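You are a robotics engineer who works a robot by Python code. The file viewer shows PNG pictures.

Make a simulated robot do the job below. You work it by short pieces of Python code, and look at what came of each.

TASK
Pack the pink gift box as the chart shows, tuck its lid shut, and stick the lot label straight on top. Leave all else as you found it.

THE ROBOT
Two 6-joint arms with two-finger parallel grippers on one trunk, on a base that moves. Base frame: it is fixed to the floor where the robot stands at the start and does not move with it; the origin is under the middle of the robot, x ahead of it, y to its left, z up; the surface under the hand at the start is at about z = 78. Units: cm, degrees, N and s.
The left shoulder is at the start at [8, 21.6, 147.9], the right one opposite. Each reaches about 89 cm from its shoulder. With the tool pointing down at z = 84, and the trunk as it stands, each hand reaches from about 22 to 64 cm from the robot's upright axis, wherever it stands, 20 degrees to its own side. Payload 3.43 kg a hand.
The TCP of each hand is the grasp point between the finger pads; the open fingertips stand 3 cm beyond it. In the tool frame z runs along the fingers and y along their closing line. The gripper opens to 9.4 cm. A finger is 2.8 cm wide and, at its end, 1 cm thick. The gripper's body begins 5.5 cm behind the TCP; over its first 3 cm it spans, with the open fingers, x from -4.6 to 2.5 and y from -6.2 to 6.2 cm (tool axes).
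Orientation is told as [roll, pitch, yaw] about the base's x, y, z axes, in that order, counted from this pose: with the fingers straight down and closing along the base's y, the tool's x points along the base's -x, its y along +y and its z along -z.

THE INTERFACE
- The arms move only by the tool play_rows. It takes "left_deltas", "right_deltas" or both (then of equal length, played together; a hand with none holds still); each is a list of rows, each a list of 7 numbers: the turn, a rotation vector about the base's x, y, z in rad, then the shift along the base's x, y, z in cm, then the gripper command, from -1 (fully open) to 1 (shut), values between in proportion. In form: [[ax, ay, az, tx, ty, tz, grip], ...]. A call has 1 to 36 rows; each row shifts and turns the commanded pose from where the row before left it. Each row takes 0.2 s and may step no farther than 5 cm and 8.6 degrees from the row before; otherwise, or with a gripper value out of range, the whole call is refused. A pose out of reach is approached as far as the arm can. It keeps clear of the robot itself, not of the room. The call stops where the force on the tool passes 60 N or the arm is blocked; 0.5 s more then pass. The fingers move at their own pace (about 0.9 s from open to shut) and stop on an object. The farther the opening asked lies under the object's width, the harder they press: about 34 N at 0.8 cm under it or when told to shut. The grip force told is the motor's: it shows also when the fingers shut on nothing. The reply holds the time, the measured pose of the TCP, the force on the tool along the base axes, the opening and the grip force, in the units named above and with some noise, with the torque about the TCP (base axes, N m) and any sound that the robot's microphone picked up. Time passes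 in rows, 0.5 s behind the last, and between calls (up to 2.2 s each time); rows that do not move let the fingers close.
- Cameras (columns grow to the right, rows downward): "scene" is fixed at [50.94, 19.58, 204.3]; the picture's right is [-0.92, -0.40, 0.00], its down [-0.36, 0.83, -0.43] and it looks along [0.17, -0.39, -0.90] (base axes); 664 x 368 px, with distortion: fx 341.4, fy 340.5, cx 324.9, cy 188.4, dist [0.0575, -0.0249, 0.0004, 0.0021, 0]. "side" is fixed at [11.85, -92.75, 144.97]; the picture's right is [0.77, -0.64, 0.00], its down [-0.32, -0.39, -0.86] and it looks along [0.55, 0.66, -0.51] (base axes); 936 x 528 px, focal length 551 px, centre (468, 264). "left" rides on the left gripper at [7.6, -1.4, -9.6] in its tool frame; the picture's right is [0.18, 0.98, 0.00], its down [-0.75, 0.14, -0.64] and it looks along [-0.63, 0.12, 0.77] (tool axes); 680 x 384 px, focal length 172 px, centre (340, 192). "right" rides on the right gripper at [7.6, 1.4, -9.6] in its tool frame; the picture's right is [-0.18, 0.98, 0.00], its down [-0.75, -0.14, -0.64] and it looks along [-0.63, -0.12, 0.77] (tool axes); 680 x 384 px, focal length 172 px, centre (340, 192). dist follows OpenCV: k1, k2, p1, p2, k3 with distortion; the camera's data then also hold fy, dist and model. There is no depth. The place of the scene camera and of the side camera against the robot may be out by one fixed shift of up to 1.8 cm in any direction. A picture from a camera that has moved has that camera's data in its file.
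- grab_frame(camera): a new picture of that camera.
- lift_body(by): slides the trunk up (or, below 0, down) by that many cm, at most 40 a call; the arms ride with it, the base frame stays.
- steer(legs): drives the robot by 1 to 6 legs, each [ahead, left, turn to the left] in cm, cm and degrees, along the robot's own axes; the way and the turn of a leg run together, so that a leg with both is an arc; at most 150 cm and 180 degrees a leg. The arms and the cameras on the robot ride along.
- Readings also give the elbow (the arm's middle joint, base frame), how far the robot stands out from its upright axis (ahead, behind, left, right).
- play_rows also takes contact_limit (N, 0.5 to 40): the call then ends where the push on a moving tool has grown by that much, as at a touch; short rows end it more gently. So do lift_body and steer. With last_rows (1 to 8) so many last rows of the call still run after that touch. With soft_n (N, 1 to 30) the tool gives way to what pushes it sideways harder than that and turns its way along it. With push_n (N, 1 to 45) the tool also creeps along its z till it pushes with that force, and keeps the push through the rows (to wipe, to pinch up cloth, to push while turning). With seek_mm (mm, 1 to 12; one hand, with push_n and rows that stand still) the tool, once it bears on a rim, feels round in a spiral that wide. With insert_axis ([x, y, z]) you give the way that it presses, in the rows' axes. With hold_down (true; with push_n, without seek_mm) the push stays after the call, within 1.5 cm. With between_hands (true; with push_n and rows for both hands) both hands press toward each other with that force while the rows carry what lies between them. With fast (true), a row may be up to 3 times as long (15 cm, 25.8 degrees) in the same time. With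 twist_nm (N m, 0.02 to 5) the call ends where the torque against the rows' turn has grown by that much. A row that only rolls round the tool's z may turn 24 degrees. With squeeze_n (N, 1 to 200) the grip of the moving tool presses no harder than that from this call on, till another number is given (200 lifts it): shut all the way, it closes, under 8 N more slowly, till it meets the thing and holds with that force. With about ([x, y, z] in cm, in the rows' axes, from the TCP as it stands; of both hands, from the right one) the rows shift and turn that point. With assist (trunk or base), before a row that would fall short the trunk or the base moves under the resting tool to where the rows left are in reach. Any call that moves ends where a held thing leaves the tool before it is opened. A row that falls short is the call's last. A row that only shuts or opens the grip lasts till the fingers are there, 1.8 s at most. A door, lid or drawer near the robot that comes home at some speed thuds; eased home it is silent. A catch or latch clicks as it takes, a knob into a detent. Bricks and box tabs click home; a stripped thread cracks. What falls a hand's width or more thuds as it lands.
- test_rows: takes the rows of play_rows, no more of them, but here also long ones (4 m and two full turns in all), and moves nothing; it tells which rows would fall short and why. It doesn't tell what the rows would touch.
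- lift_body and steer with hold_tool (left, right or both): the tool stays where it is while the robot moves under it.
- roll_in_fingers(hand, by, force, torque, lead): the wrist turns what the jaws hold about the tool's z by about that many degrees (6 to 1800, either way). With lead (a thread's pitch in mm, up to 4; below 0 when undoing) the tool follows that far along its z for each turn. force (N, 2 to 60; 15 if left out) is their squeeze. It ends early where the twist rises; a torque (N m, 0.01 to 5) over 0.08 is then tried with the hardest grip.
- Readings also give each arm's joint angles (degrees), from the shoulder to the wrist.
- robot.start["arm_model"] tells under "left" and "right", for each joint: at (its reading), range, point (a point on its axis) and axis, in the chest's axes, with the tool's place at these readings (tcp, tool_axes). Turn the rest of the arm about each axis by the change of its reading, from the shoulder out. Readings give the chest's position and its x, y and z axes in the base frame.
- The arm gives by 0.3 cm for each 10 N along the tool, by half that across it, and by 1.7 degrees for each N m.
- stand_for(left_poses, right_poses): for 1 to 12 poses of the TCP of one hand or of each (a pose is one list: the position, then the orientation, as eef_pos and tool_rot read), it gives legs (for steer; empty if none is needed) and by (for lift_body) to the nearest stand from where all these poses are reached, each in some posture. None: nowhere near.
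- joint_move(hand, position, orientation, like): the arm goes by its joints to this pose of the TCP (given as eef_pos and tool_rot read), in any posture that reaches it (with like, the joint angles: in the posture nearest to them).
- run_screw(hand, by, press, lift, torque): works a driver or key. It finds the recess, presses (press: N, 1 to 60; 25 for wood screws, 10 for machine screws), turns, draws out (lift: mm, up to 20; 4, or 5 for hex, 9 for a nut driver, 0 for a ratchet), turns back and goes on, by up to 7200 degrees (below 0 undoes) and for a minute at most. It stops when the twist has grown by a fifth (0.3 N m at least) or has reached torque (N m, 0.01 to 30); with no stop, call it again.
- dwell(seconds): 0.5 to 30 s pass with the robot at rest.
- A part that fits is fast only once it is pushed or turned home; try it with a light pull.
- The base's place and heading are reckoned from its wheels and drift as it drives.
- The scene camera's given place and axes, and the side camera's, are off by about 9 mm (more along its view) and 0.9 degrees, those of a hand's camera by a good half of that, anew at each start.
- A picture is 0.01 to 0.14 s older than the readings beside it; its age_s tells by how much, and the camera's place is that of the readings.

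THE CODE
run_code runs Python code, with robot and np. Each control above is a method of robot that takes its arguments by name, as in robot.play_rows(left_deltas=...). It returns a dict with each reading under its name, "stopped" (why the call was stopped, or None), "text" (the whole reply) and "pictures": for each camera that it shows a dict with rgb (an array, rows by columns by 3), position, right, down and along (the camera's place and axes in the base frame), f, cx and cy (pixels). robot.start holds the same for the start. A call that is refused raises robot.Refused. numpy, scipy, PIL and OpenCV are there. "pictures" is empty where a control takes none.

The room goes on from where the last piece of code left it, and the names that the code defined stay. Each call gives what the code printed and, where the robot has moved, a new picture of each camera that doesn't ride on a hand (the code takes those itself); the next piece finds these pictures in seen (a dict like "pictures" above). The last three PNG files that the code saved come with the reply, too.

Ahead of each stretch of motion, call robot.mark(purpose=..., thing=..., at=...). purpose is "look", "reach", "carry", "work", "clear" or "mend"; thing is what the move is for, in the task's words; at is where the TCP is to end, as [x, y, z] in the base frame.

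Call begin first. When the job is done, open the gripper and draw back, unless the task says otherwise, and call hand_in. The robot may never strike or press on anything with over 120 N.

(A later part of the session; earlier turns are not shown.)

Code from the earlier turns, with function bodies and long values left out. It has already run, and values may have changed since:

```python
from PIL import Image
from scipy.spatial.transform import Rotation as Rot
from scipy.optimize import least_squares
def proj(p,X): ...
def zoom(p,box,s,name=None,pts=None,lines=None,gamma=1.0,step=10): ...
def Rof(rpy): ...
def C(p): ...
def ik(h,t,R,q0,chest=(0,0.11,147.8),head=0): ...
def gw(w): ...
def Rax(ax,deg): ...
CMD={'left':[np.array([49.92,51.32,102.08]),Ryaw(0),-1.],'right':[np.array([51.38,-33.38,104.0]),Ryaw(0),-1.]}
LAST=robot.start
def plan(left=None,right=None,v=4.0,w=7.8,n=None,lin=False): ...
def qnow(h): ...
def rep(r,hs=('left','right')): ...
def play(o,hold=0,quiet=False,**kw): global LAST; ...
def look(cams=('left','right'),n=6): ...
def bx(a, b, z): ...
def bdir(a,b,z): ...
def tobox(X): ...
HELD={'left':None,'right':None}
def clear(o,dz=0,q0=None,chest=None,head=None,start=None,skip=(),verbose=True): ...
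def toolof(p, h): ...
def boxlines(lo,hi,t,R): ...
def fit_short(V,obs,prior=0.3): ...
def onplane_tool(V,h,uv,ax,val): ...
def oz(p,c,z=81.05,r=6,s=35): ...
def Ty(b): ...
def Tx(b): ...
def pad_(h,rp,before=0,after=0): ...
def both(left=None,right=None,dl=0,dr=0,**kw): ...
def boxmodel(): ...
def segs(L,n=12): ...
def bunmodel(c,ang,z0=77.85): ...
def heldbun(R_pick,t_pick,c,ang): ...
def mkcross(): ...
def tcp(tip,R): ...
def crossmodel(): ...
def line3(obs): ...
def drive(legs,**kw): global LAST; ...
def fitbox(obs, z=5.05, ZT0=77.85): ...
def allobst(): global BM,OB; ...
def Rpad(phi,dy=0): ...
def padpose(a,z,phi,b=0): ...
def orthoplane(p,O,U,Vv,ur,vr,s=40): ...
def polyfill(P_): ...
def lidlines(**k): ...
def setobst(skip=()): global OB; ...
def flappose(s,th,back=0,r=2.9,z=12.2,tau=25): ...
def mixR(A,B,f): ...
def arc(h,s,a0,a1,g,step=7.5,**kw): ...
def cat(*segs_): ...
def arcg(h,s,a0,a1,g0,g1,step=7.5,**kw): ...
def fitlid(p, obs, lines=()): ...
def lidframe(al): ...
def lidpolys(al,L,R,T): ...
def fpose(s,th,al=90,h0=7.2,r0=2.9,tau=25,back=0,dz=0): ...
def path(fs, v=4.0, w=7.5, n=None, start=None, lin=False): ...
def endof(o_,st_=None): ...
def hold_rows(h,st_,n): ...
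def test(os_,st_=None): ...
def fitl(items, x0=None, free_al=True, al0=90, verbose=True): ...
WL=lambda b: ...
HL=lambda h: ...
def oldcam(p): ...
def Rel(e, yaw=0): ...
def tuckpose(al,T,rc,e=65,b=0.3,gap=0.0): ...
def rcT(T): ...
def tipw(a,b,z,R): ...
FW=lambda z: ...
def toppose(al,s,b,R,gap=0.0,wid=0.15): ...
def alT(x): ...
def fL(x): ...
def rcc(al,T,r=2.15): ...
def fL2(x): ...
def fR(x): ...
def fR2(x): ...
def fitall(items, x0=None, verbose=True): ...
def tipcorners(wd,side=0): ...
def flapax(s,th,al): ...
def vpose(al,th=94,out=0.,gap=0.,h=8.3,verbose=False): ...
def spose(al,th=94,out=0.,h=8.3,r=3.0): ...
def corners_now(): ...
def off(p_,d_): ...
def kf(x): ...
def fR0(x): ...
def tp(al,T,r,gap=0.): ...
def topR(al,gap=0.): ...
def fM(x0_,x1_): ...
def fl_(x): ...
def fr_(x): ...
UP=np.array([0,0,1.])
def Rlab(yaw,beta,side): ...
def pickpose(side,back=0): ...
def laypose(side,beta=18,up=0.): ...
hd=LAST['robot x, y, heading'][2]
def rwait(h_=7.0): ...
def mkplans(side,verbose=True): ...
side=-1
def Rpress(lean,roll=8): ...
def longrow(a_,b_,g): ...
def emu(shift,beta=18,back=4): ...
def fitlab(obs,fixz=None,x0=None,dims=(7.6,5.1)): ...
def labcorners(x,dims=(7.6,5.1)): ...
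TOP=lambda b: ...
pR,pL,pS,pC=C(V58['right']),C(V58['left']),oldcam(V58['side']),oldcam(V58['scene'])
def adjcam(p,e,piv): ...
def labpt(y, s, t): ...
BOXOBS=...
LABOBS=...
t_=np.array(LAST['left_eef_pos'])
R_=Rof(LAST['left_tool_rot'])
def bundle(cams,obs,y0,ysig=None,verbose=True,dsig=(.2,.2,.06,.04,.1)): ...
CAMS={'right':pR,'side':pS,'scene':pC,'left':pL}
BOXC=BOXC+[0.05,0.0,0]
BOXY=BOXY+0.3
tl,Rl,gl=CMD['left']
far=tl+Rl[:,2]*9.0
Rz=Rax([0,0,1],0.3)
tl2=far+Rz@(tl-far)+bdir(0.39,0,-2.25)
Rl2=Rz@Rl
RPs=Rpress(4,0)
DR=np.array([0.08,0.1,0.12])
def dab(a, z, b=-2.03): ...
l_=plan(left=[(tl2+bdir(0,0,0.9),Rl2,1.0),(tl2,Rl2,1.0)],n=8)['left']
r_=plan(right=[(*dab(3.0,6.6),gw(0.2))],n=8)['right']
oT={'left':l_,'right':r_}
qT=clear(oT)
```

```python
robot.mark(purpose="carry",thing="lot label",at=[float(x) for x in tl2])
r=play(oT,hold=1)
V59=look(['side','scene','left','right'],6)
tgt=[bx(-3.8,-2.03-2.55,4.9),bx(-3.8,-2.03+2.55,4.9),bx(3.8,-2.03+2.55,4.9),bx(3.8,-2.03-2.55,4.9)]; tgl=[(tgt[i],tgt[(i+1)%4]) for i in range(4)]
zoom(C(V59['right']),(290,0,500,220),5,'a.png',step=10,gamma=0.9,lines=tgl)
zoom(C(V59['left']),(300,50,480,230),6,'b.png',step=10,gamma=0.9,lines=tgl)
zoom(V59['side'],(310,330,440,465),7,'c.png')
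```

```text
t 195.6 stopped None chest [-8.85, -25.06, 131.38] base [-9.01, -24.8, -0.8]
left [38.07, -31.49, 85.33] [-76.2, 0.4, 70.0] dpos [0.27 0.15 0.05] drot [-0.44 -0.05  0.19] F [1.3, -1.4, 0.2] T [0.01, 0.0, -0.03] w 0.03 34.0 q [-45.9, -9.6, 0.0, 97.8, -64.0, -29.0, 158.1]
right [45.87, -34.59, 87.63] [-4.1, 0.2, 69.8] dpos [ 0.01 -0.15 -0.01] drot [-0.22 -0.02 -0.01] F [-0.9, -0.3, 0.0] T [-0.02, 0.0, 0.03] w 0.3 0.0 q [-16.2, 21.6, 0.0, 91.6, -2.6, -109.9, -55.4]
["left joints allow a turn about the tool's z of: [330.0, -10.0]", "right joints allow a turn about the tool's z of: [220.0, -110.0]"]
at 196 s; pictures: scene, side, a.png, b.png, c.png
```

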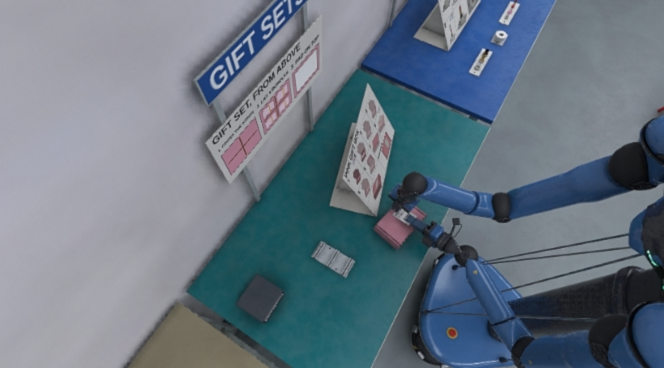

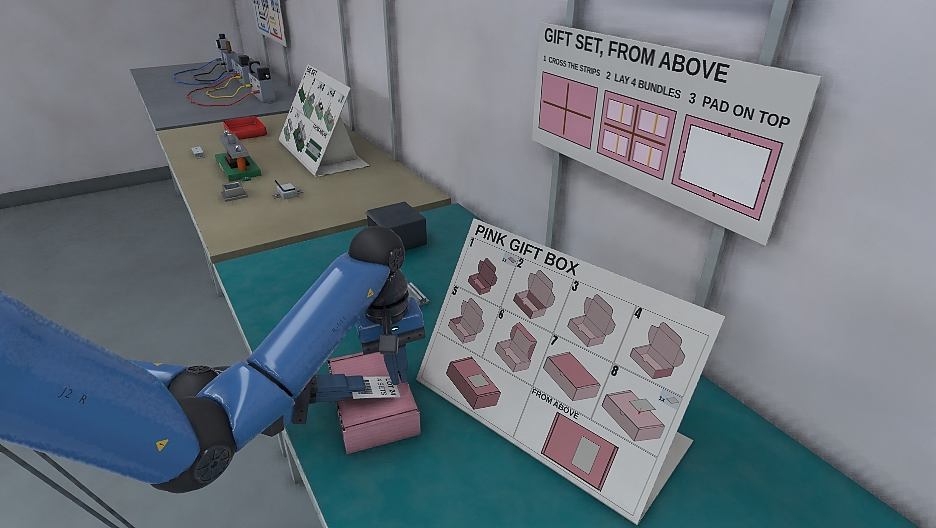

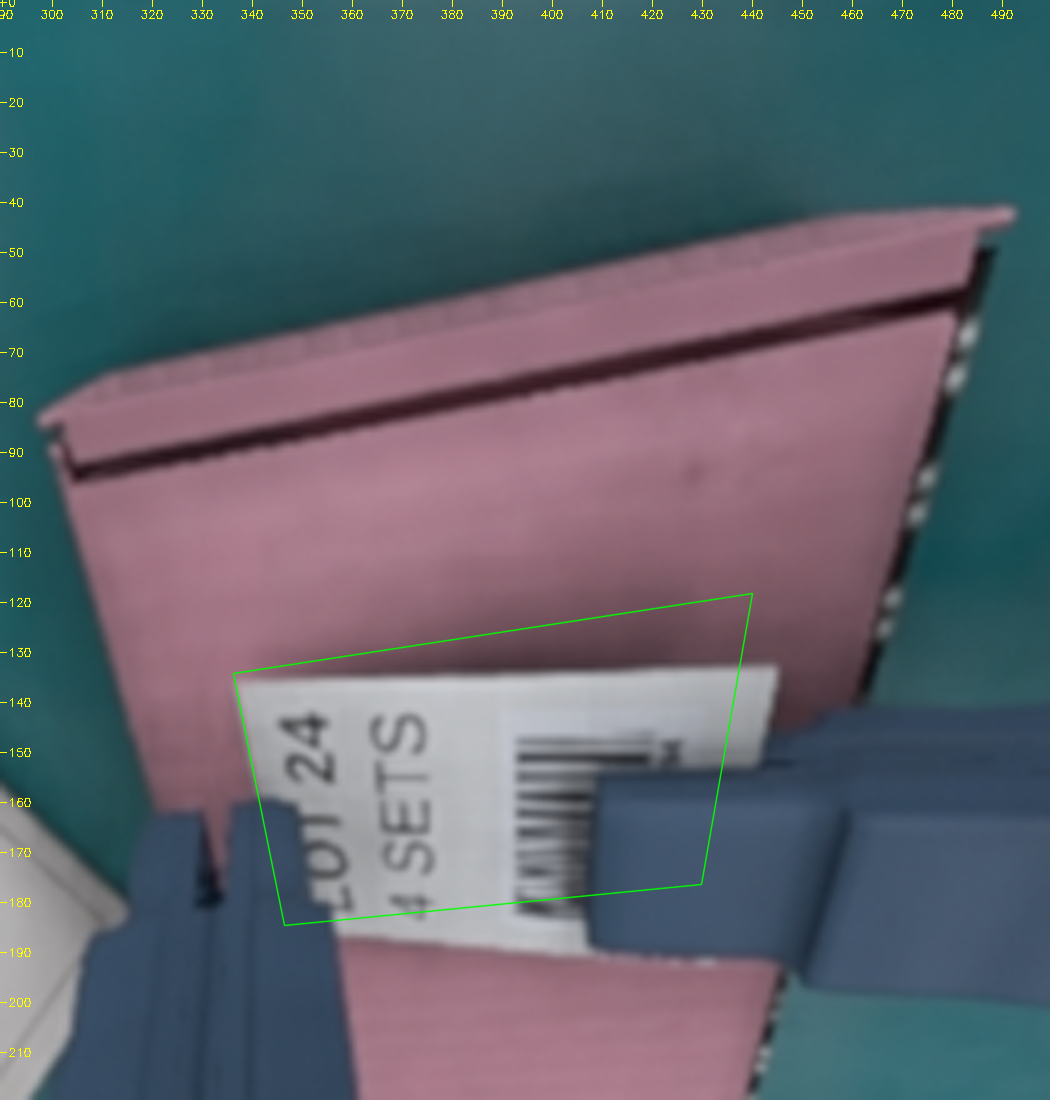

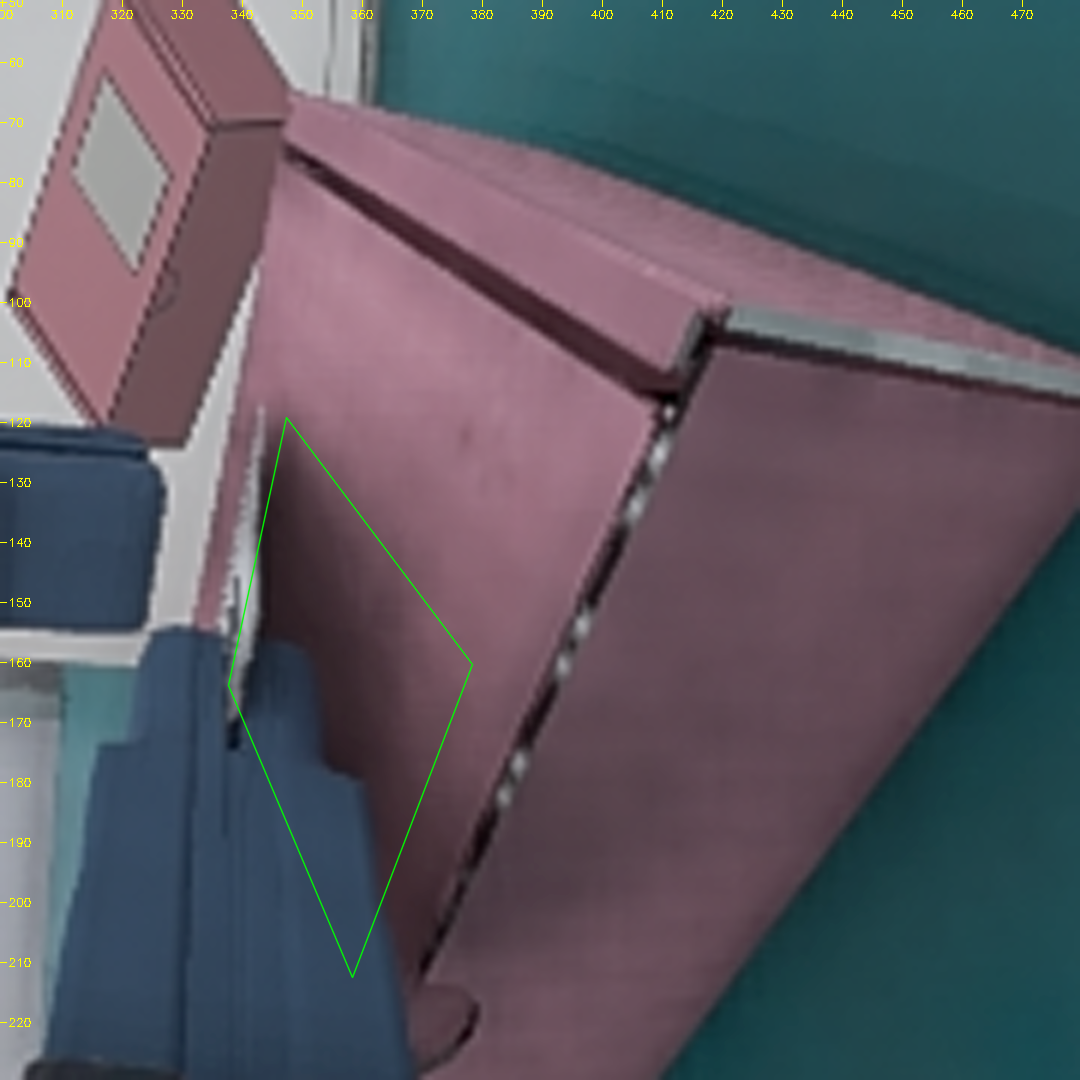

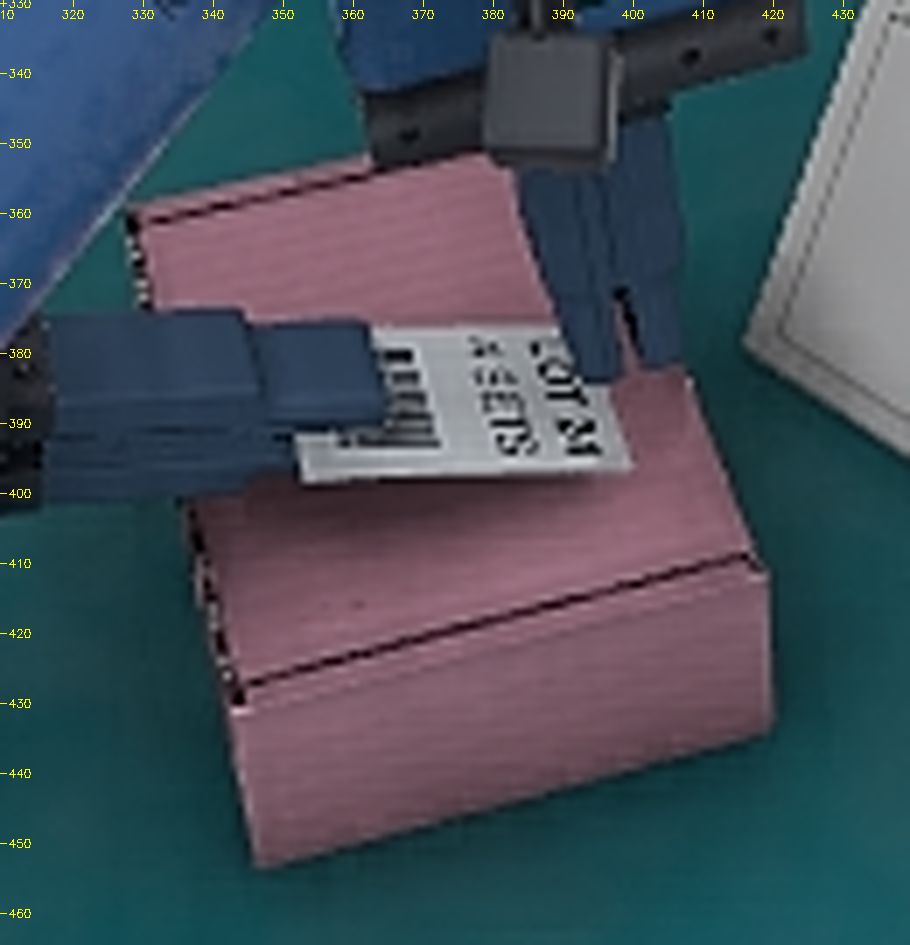

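```python
pR,pS=C(V59['right']),oldcam(V59['side'])
OB2=[o_ for o_ in BOXOBS if o_[0]=='side' and o_[2]!=(1,1,1)]+[('right','b',(1,-1,1),(297,83.5)),('right','b',(-1,-1,1),(493.5,41.5)),('right','b',((1,-1,1),(1,1,1)),(320,160)),('right','b',((-1,-1,1),(-1,1,1)),(441.5,219)),('right','b',(1,-1,0),(311,74.5)),
 ('right','l',(1,-1),(336.8,136)),('right','l',(0,-1),(445.2,132.7)),('right','l',((0.6,1),(0.9,1)),(358,186.7)),('right','l',((0.3,1),(0.5,1)),(406,190.5)),('right','l',((0,-1),(0,1)),(441.8,152)),('right','l',((1,-1),(1,1)),(341.2,159)),
 ('side','l',(1,-1),(400.2,396.6)),('side','l',(0,-1),(352.8,398.3)),('side','l',((0.3,1),(0.5,1)),(364,376)),('side','l',((0.7,1),(0.9,1)),(388,376))]
xb=bundle({'right':pR,'side':pS},OB2,[-3.5,-2,7.0,0,13.8,2,0],ysig=[9,9,.12,20,1,20,.5],dsig=(.2,.2,.03,.03,.1))
t_=np.array(LAST['right_eef_pos']); R_=Rof(LAST['right_tool_rot']); print('right front edge',tobox(t_+R_@[0,1.1,3]))
```

```text
label [-3.4  -1.9   6.98 -0.34 14.09  3.05 -0.05] +- [0.03 0.09 0.07 0.51 0.92 1.95 0.43] dims [5.86 8.5  7.6  5.09 4.95] box shift [-0.13  0.23 -0.07]
{'right': [0.02, -0.02, 0.1, 0.46, 0.37, 0.08], 'side': [-0.24, 0.2, 0.01, 0.1, -0.03, 0.09]}
[ 0.2  0.2  0.1 -0.3 -0.1 -0.1 -0.4  0.3  0.  -0.   0.   0.2 -0.1 -0.  -0.5  0.2  0.3 -0.3  0.   0.1  0.4 -0.1 -0.1  0.2 -0.4  0.1  0.2  0.1 -0.1
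 -0.   0.   0.2]
far middle [ 3.92 -1.95  4.92]
right front edge [ 3.11 -2.06  6.71]
at 196 s; pictures: none, as the robot has not moved
```

```python
BOXC=BOXC+[-0.1,0.18,0]
def vline(h,t0_,t1_,step):
    n_=max(1,int(np.ceil(np.linalg.norm(t1_-t0_)/step-1e-6))); R_,g_=CMD[h][1],CMD[h][2]
    return np.array([[0,0,0,*((t1_-t0_)/n_),g_]]*n_),[(t0_+(t1_-t0_)*(i+1)/n_,R_,g_) for i in range(n_)]
ta=dab(2.9,5.5,-1.95)[0]; tb=dab(2.9,4.3,-1.95)[0]
robot.mark(purpose="work",thing="lot label, pressed on",at=[float(x) for x in dab(2.9,4.9,-1.95)[0]])
r=play({'right':cat(vline('right',CMD['right'][0],ta,0.45),vline('right',ta,tb,0.1))},contact_limit=5)
rep(LAST,['left'])
def edge_now():
    t_=np.array(LAST['right_eef_pos']); R_=Rof(LAST['right_tool_rot']); return tobox(t_+R_@[0,1.1,3])
print('edge',edge_now())
V60=look(['side','left','right'],6)
zoom(C(V60['right']),(290,30,510,230),5,'a.png',step=10,gamma=0.9)
zoom(C(V60['left']),(300,50,480,230),6,'b.png',step=10,gamma=0.9)
zoom(V60['side'],(310,330,440,465),7,'c.png')
```

```text
t 197.9 stopped stopped in row 9 (right hand): the force on the tool changed by as much as was asked; the commanded pose now lies on the row's line, as far along as the tool got chest [-8.86, -25.06, 131.38] base [-9.01, -24.79, -0.8]
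right [45.65, -34.22, 86.09] [-4.1, 0.2, 69.9] dpos [-0.05 -0.07  0.75] drot [-0.22 -0.03  0.09] F [-0.4, -0.3, 0.8] T [0.0, 0.03, 0.01] w 0.31 0.2 q [-16.7, 20.8, 0.0, 90.2, -2.6, -107.7, -54.8]
["right joints allow a turn about the tool's z of: [220.0, -110.0]", "stopped in row 9 (right hand): the force on the tool changed by as much as was asked; the commanded pose now lies on the row's line, as far along as the tool got"]
t 197.9 stopped stopped in row 9 (right hand): the force on the tool changed by as much as was asked; the commanded pose now lies on the row's line, as far along as the tool got chest [-8.86, -25.06, 131.38] base [-9.01, -24.79, -0.8]
left [38.13, -31.64, 85.24] [-76.2, 0.4, 70.0] dpos [ 0.33  0.   -0.04] drot [-0.44 -0.05  0.19] F [0.6, -0.5, 0.2] T [0.02, 0.03, 0.03] w 0.03 34.8 q [-45.8, -9.5, 0.0, 97.6, -64.1, -28.9, 158.2]
["right joints allow a turn about the tool's z of: [220.0, -110.0]", "stopped in row 9 (right hand): the force on the tool changed by as much as was asked; the commanded pose now lies on the row's line, as far along as the tool got"]
edge [ 2.93 -1.93  5.17]
at 198 s; pictures: scene, side, a.png, b.png, c.png
```

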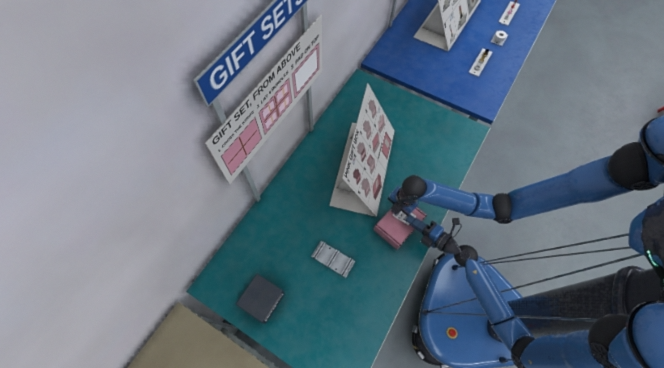

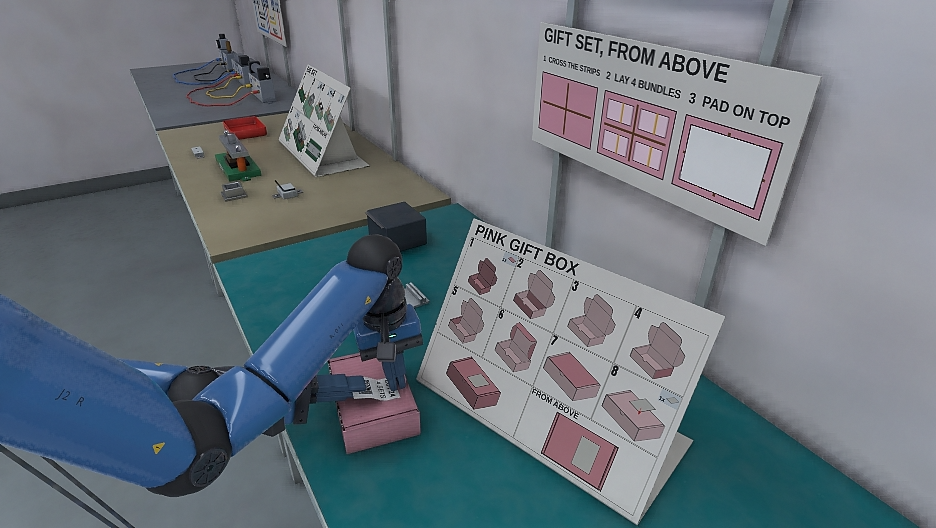

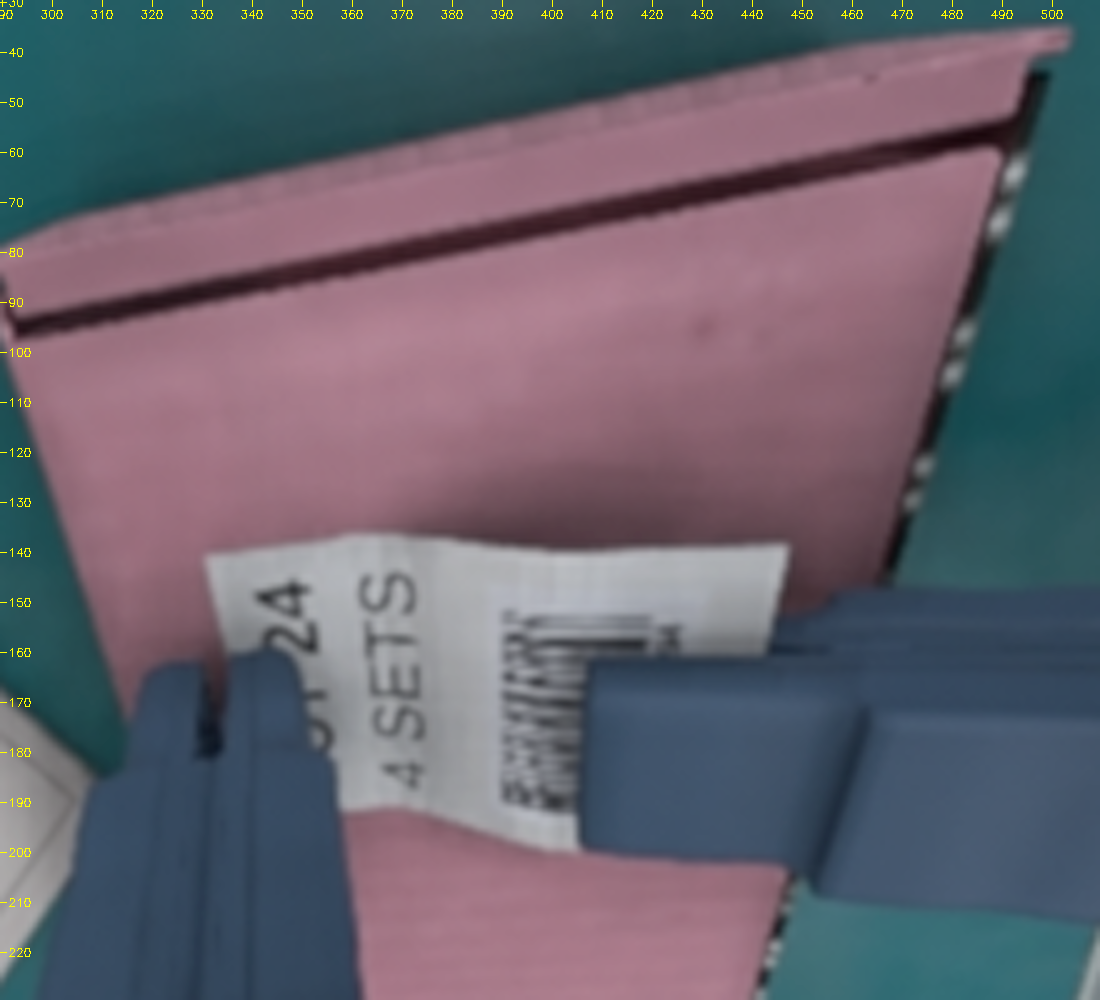

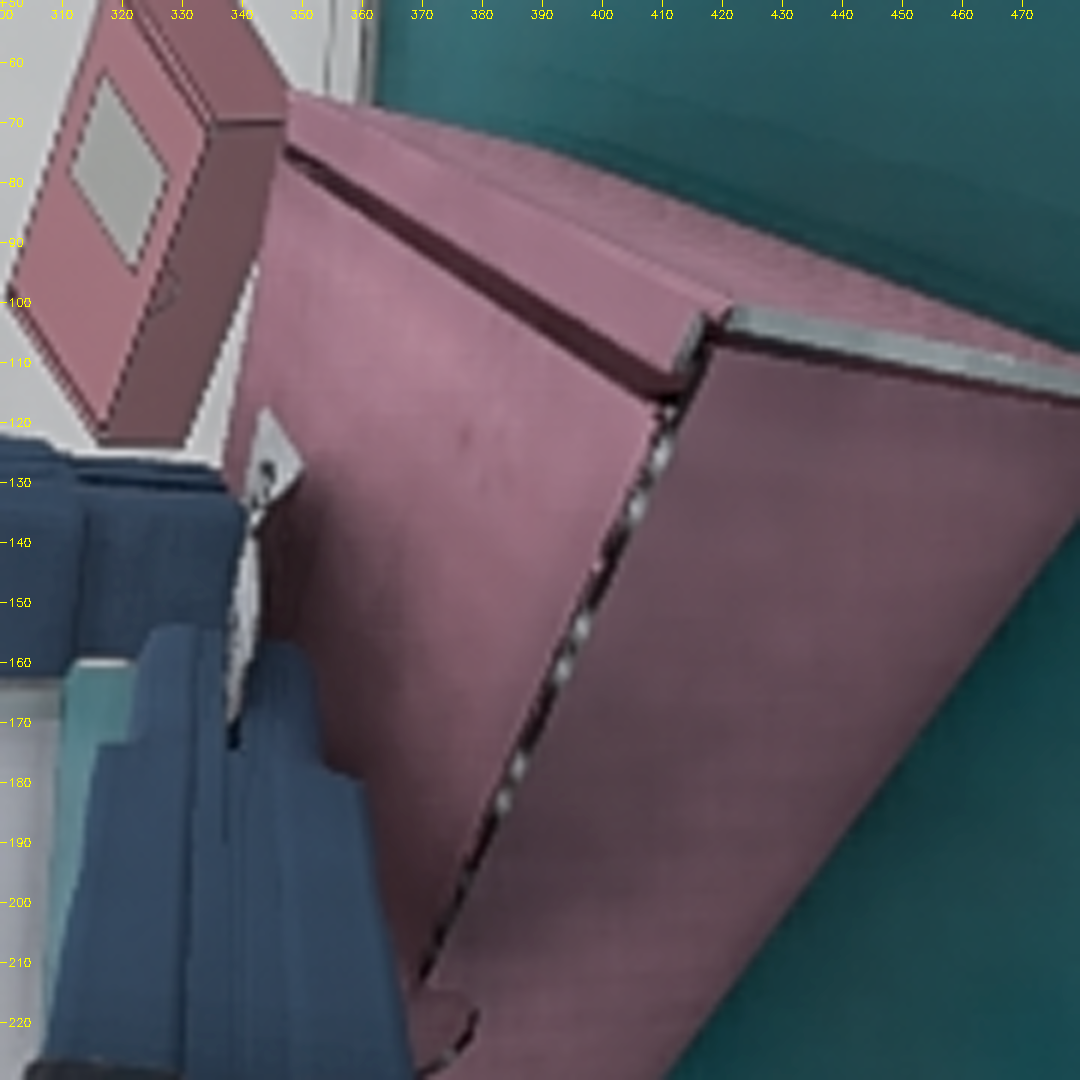

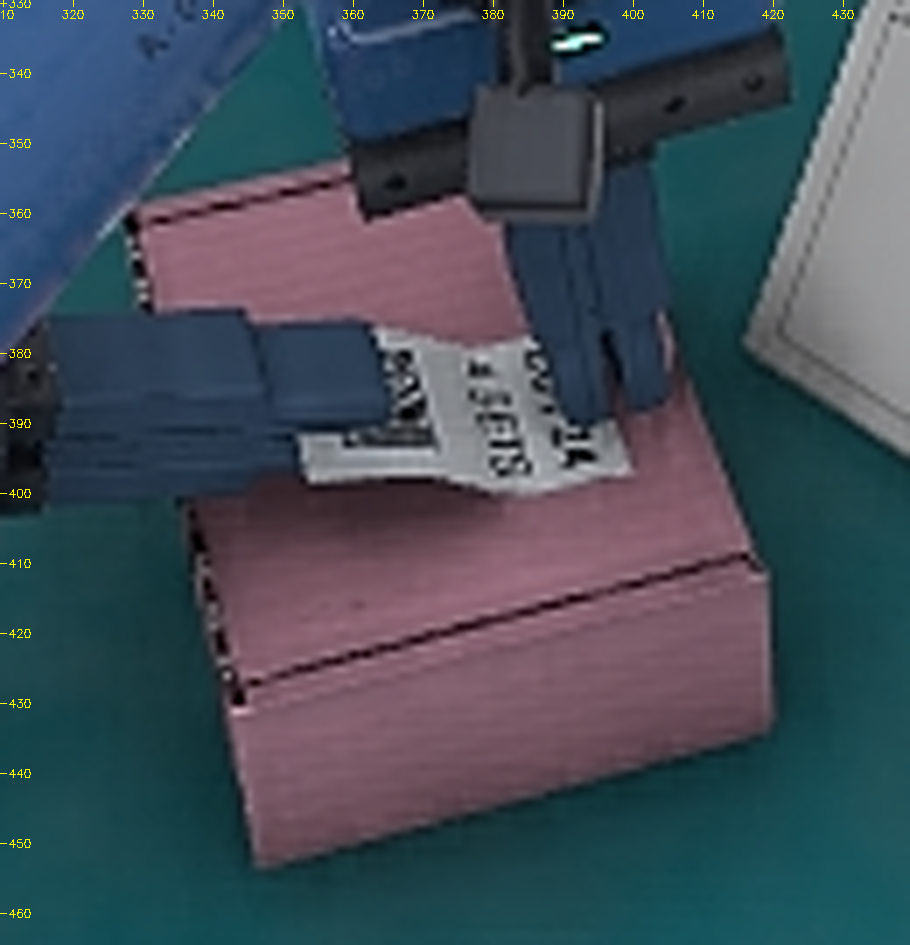

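```python
tl,Rl,_=CMD['left']; tr_,Rr_,gr_=CMD['right']
robot.mark(purpose="clear",thing="lot label",at=[float(x) for x in tl+bdir(-3,0,0)])
r=play(plan(left=[(tl+UP*0.1,Rl,gw(0.5))],right=[(tr_-UP*0.1,Rr_,gr_)],n=2))
tl=CMD['left'][0]
r=play(plan(left=[(tl+bdir(-3.0,0,-0.2),Rl,gw(0.5))],v=0.5),contact_limit=5)
rep(LAST,['right'])
V61=look(['side','left','right'],6)
zoom(C(V61['right']),(280,30,510,230),5,'a.png',step=10,gamma=0.9)
zoom(C(V61['left']),(300,50,480,230),6,'b.png',step=10,gamma=0.9)
zoom(V61['side'],(310,330,440,465),7,'c.png')
```

```text
t 198.6 stopped None chest [-8.86, -25.05, 131.38] base [-9.01, -24.8, -0.8]
left [38.17, -31.63, 85.33] [-76.2, 0.4, 70.1] dpos [ 0.37  0.01 -0.05] drot [-0.44 -0.05  0.29] F [1.3, -0.7, -0.6] T [-0.03, -0.02, 0.02] w 0.48 0.5 q [-45.8, -9.4, 0.0, 97.8, -63.6, -29.0, 157.7]
right [45.66, -34.23, 86.08] [-4.1, 0.2, 69.9] dpos [ 0.01 -0.01  0.09] drot [-0. -0.  0.] F [-0.6, -0.4, 1.0] T [0.01, 0.04, 0.0] w 0.31 0.3 q [-16.7, 20.8, 0.0, 90.2, -2.6, -107.6, -54.8]
["left joints allow a turn about the tool's z of: [330.0, -10.0]", "right joints allow a turn about the tool's z of: [220.0, -110.0]"]
t 200.7 stopped None chest [-8.86, -25.05, 131.38] base [-9.01, -24.8, -0.8]
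left [35.31, -30.66, 85.21] [-76.1, 0.3, 70.1] dpos [ 0.32 -0.05  0.03] drot [-0.32  0.01  0.29] F [-0.3, -0.2, -0.5] T [-0.04, 0.03, 0.0] w 0.48 0.1 q [-48.8, -13.6, 0.0, 101.2, -66.8, -31.4, 161.4]
["left joints allow a turn about the tool's z of: [330.0, -10.0]"]
t 200.7 stopped None chest [-8.86, -25.05, 131.38] base [-9.01, -24.8, -0.8]
right [45.66, -34.23, 86.07] [-4.1, 0.2, 69.9] dpos [ 0.01 -0.01  0.08] drot [-0. -0.  0.] F [-0.4, 0.0, -0.5] T [0.02, 0.0, -0.02] w 0.3 0.2 q [-16.7, 20.8, 0.0, 90.2, -2.7, -107.6, -54.8]
["left joints allow a turn about the tool's z of: [330.0, -10.0]"]
at 201 s; pictures: scene, side, a.png, b.png, c.png
```

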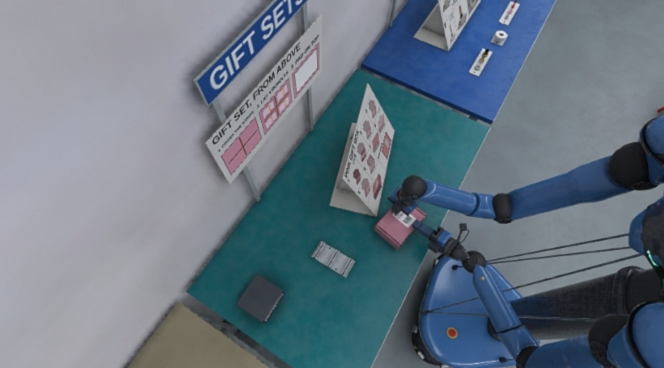

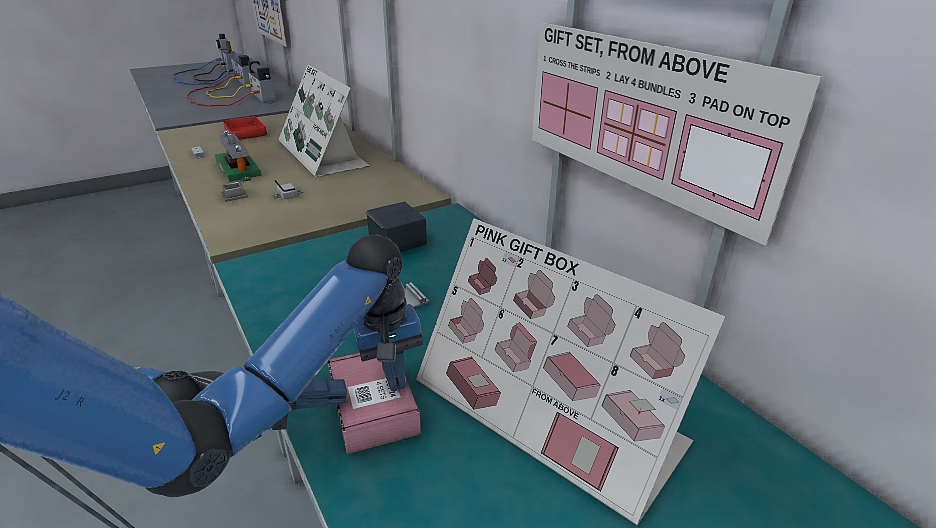

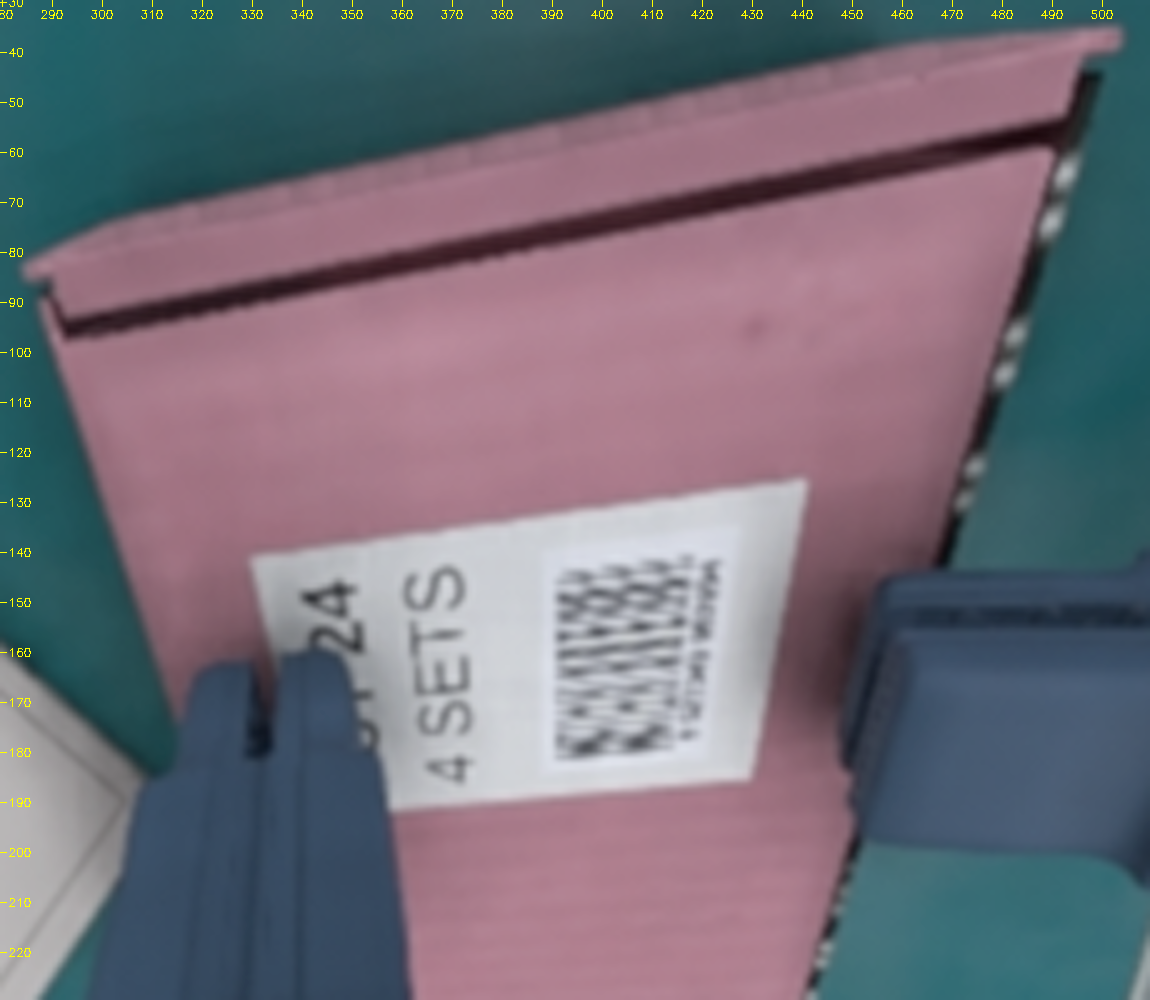

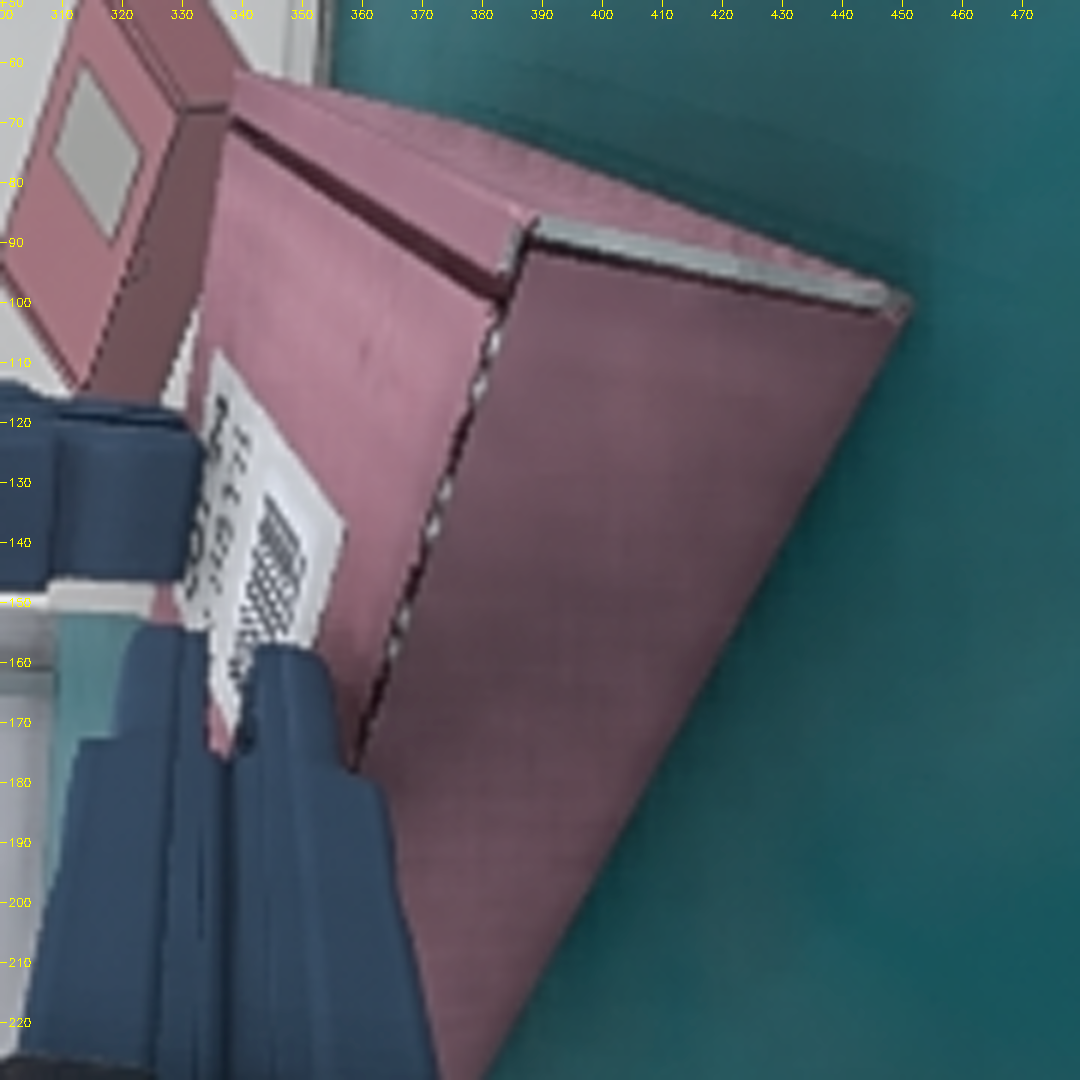

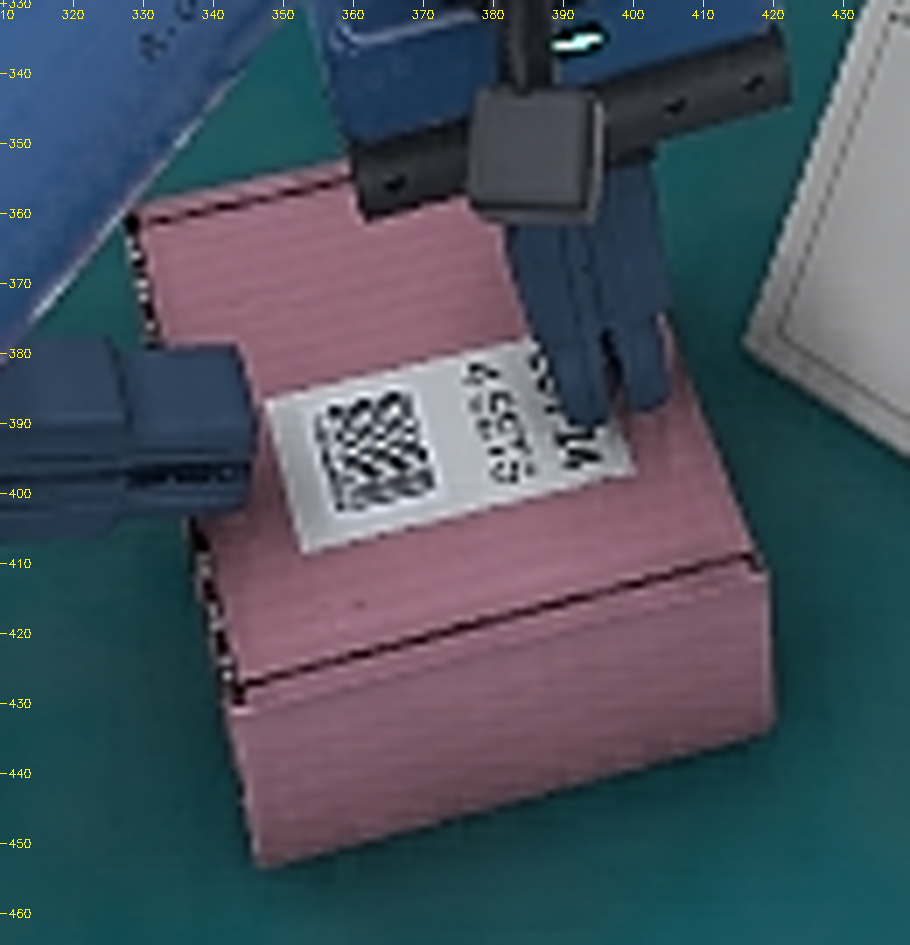

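```python
pR,pS=C(V61['right']),oldcam(V61['side'])
OB3=[o_ for o_ in BOXOBS if o_[0]=='side' and o_[2]!=(1,1,1)]+[('right','b',(1,-1,1),(283.5,83.5)),('right','b',(-1,-1,1),(504.5,36)),('right','b',((1,-1,1),(1,1,1)),(314,172)),('right','b',((-1,-1,1),(-1,1,1)),(442.5,229)),
 ('right','l',(1,-1),(329.8,141)),('right','l',(0,-1),(441.2,125.2)),('right','l',(0,1),(429.8,185.3)),('right','l',((0.6,1),(0.9,1)),(358,191.5)),
 ('side','l',(1,-1),(400.5,396.8)),('side','l',(0,-1),(352.7,408.6)),('side','l',(0,1),(347.3,386.8)),('side','l',((0.7,1),(0.9,1)),(384,378.2))]
xb=bundle({'right':pR,'side':pS},OB3,[-3.7,-2,4.95,0,0,0,0],ysig=[9,9,.2,20,1,.1,.3],dsig=(.2,.2,.03,.03,.1))
HELD['left']=None
RF=Rpress(1.5,0)
zs=(np.array(LAST['right_eef_pos'])+Rof(LAST['right_tool_rot'])@[0,0.9,3])[2]-77.85; print('surface by touch',zs)
def flat(a,z): return bx(a,-1.95,z)-3*RF[:,2],RF
tl,Rl,_=CMD['left']
pk=(np.array([34,-9,98.]),Rlab(-8,42,side),-1.0)
l_=plan(left=[(tl+bdir(-1.2,2.0,1.5),mixR(Rl,pk[1],0.1),gw(0.8)),(np.array([33.5,-19,92.]),mixR(Rl,pk[1],0.55),gw(5)),pk],v=3.5,w=6)['left']
def dabrows(a,depth,n_=6):
    t0_,R0_,g_=CMD['right']; t1_,R1_=flat(a,zs-depth); top=77.85+zs+3+0.6
    return plan(right=[(np.array([t0_[0],t0_[1],top-0.1]),mixR(R0_,R1_,0.2),g_),(np.array([t1_[0],t1_[1],top-0.1]),R1_,g_),(t1_,R1_,g_)],n=n_,lin=True)['right']
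N=len(l_[0]); r_=dabrows(1.5,0.25,7)
r_=(np.vstack([r_[0]]+[[0]*6+[gw(0.2)]]*(N-7)),r_[1]+[r_[1][-1]]*(N-7))
oU={'left':l_,'right':r_}; clear(oU); test([oU]); print([tobox(t_+3*R_[:,2]).round(2).tolist() for t_,R_,_ in r_[1][:7]])
for a in(1.5,0,-1.5,-2.8): print(a,ik('right',*flat(a,zs),qnow('right'),np.array(LAST['chest position']),hd)[0].round(0))
```

```text
label [-3.71 -1.93  4.95  0.05  0.3   0.    0.  ] +- [0.03 0.09 0.08 0.34 0.58 0.1  0.27] dims [5.85 8.51 7.6  5.1  4.96] box shift [-0.01 -0.09 -0.08]
{'right': [0.02, -0.0, 0.04, 0.48, -0.11, 0.02], 'side': [-0.27, 0.05, 0.04, 0.1, -0.06, 0.09]}
[ 0.4  0.3  0.2 -0.1  0.1 -0.1 -0.3  0.4  0.2 -0.   0.3  0.   0.1  0.  -0.4  0.2 -0.1  0.1 -0.  -0.1 -0.1 -0.1 -0.1 -0.1  0.  -0.3 -0.1 -0.2 -0.2
  0.2]
far middle [ 3.89 -1.92  4.91]
surface by touch 5.163348573587712
10 rows {'left/-dq': (-10.9, 3), 'left/jointmargin': (2.1, 9), 'left/fing/walls': (0.8, 0), 'left/fing/lidpanel': (2.8, 0), 'left/fing/lidR': (4.8, 0), 'left/fing/lidT': (2.3, 0), 'left/body/table': (4.5, 0), 'right/-dq': (-1.5, 3), 'right/jointmargin': (3.9, 4), 'right/fing/walls': (0.8, 0), 'right/fing/lidpanel': (0.1, 9), 'right/fing/lidR': (4.5, 0), 'right/fing/table': (4.8, 6), 'Lbody/Rarm': (4.9, 2)} {'left': [-9.0, -18.0, 145.0, -1.0, -78.0, 91.0], 'right': [-18.0, 19.0, 92.0, -1.0, -110.0, -53.0]}
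merge 1 every row is in reach
[[4.01, -1.92, 5.52], [3.99, -1.92, 5.67], [3.3, -1.93, 5.67], [2.19, -1.94, 5.67], [1.51, -1.95, 5.66], [1.5, -1.95, 5.45], [1.5, -1.95, 4.91]]
1.5 [ -18.   19.   93.   -1. -110.  -53.]
0 [ -19.   17.   95.   -1. -111.  -52.]
-1.5 [ -20.   15.   98.   -1. -112.  -51.]
-2.8 [ -21.   14.  100.   -1. -113.  -50.]
at 201 s; pictures: scene, side
```

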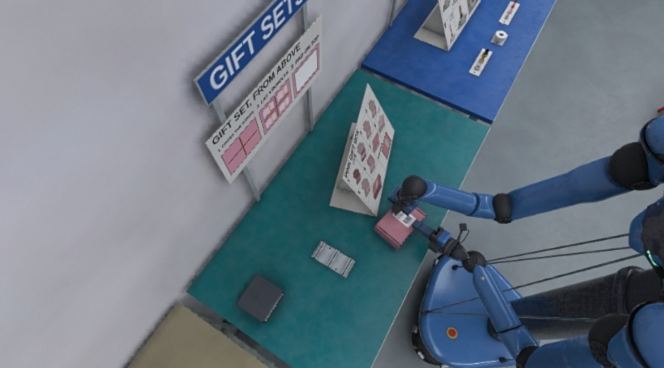

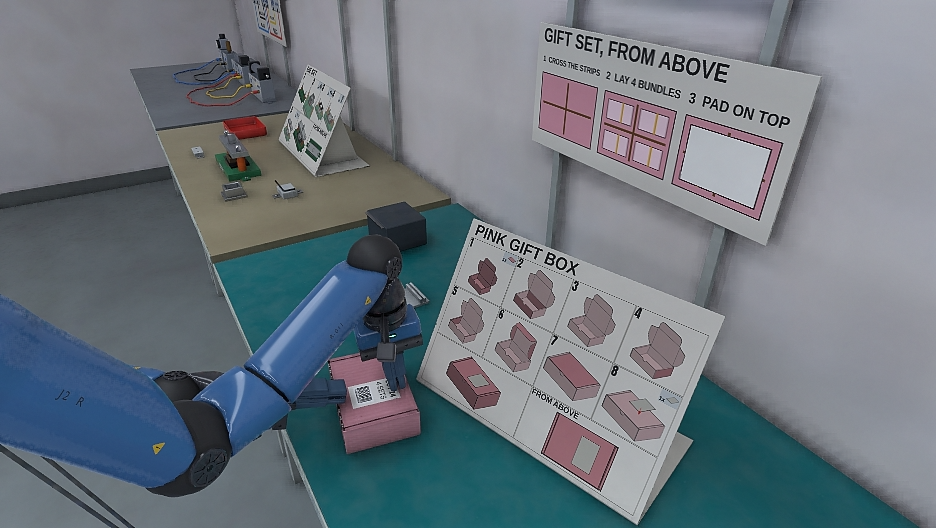

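```python
for h in oU:
    print(h); print(np.round(oU[h][0],3)); print([np.round(tobox(p[0]),2).tolist() for p in oU[h][1]])
print(CMD)
print(LAST['text'])
P=look(('side','scene','left','right'),4)
zoom(P['side'],(310,330,440,465),6,'a.png')
Image.fromarray(P['left']['rgb']).resize((1360,768)).save('b.png')
Image.fromarray(P['right']['rgb']).resize((1360,768)).save('c.png')
clear(oU)
print(zs, edge_now())
```

```text
left
[[ 0.    0.01  0.01 -0.13  0.61  0.41  0.88]
 [ 0.01  0.03  0.01 -0.26  1.37  0.89  0.84]
 [ 0.01  0.06  0.02 -0.39  2.5   1.5   0.6 ]
 [ 0.02  0.07  0.03 -0.41  2.87  1.61  0.33]
 [ 0.02  0.07  0.03 -0.27  2.97  1.66  0.06]
 [ 0.02  0.06  0.03 -0.03  2.85  1.66 -0.21]
 [ 0.01  0.06  0.03  0.06  2.83  1.68 -0.47]
 [ 0.01  0.06  0.03  0.15  2.83  1.71 -0.74]
 [ 0.01  0.04  0.02  0.18  1.87  1.14 -0.92]
 [ 0.01  0.02  0.01  0.11  0.91  0.56 -1.  ]]
[[-7.78, -1.68, 7.74], [-8.49, -0.48, 8.63], [-9.72, 1.73, 10.13], [-11.09, 4.28, 11.74], [-12.37, 6.97, 13.4], [-13.38, 9.64, 15.06], [-14.3, 12.31, 16.74], [-15.14, 15.02, 18.45], [-15.62, 16.84, 19.59], [-15.83, 17.74, 20.15]]
right
[[ 0.    0.   -0.    0.    0.    0.37  0.96]
 [ 0.    0.01 -0.   -0.01  0.    0.15  0.96]
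 [ 0.01  0.01 -0.   -0.61  0.21  0.    0.96]
 [ 0.01  0.01 -0.   -1.01  0.35  0.    0.96]
 [ 0.    0.01 -0.   -0.61  0.21  0.    0.96]
 [ 0.    0.   -0.   -0.01  0.   -0.22  0.96]
 [ 0.    0.    0.    0.    0.   -0.53  0.96]
 [ 0.    0.    0.    0.    0.    0.    0.96]
 [ 0.    0.    0.    0.    0.    0.    0.96]
 [ 0.    0.    0.    0.    0.    0.    0.96]]
[[3.81, -1.91, 8.51], [3.8, -1.91, 8.66], [3.15, -1.92, 8.66], [2.08, -1.94, 8.66], [1.43, -1.95, 8.66], [1.42, -1.95, 8.44], [1.42, -1.95, 7.91], [1.42, -1.95, 7.91], [1.42, -1.95, 7.91], [1.42, -1.95, 7.91]]
{'left': [array([ 34.99, -30.61,  85.18]), array([[-0.35, -0.23,  0.91],
       [-0.94,  0.08, -0.33],
       [ 0.  , -0.97, -0.24]]), 0.8936170212765957], 'right': [array([ 45.65, -34.22,  85.99]), array([[-0.34, -0.94,  0.07],
       [-0.94,  0.34, -0.03],
       [ 0.  , -0.07, -1.  ]]), 0.9574468085106383]}
t: 200.7
left_eef_pos: [35.31, -30.66, 85.21]
left_tool_rot: [-76.1, 0.3, 70.1]
left_wrist_force: [-0.3, -0.2, -0.5]
left_ft_torque: [-0.04, 0.03, 0.0]
left_width: 0.48
left_grip_force: 0.1
left_joint angles: [-48.8, -13.6, 0.0, 101.2, -66.8, -31.4, 161.4]
left_elbow: [-3.58, 0.27, 95.06]
right_eef_pos: [45.66, -34.23, 86.07]
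right_tool_rot: [-4.1, 0.2, 69.9]
right_wrist_force: [-0.4, 0.0, -0.5]
right_ft_torque: [0.02, 0.0, -0.02]
right_width: 0.3
right_grip_force: 0.2
right_joint angles: [-16.7, 20.8, 0.0, 90.2, -2.7, -107.6, -54.8]
right_elbow: [14.58, -42.09, 98.41]
left joints allow a turn about the tool's z of: [330.0, -10.0]
trunk travel left (down, up): [-64.4, 19.6]
robot x, y, heading: [-9.01, -24.8, -0.8]
stands out: [59.7, 34.9, 35.5, 35.3]
chest position: [-8.86, -25.05, 131.38]
chest axes: [[0.9999, -0.0144, -0.0002], [0.0144, 0.9999, 0.0], [0.0002, 0.0, 1.0]]
10 rows {'left/-dq': (-10.9, 3), 'left/jointmargin': (2.1, 9), 'left/fing/walls': (0.8, 0), 'left/fing/lidpanel': (2.8, 0), 'left/fing/lidR': (4.8, 0), 'left/fing/lidT': (2.3, 0), 'left/body/table': (4.5, 0), 'right/-dq': (-1.5, 3), 'right/jointmargin': (3.9, 4), 'right/fing/walls': (0.8, 0), 'right/fing/lidpanel': (0.1, 9), 'right/fing/lidR': (4.5, 0), 'right/fing/table': (4.8, 6), 'Lbody/Rarm': (4.9, 2)} {'left': [-9.0, -18.0, 145.0, -1.0, -78.0, 91.0], 'right': [-18.0, 19.0, 92.0, -1.0, -110.0, -53.0]}
5.163348573587712 [ 2.94 -1.93  5.15]
at 201 s; pictures: a.png, b.png, c.png
```

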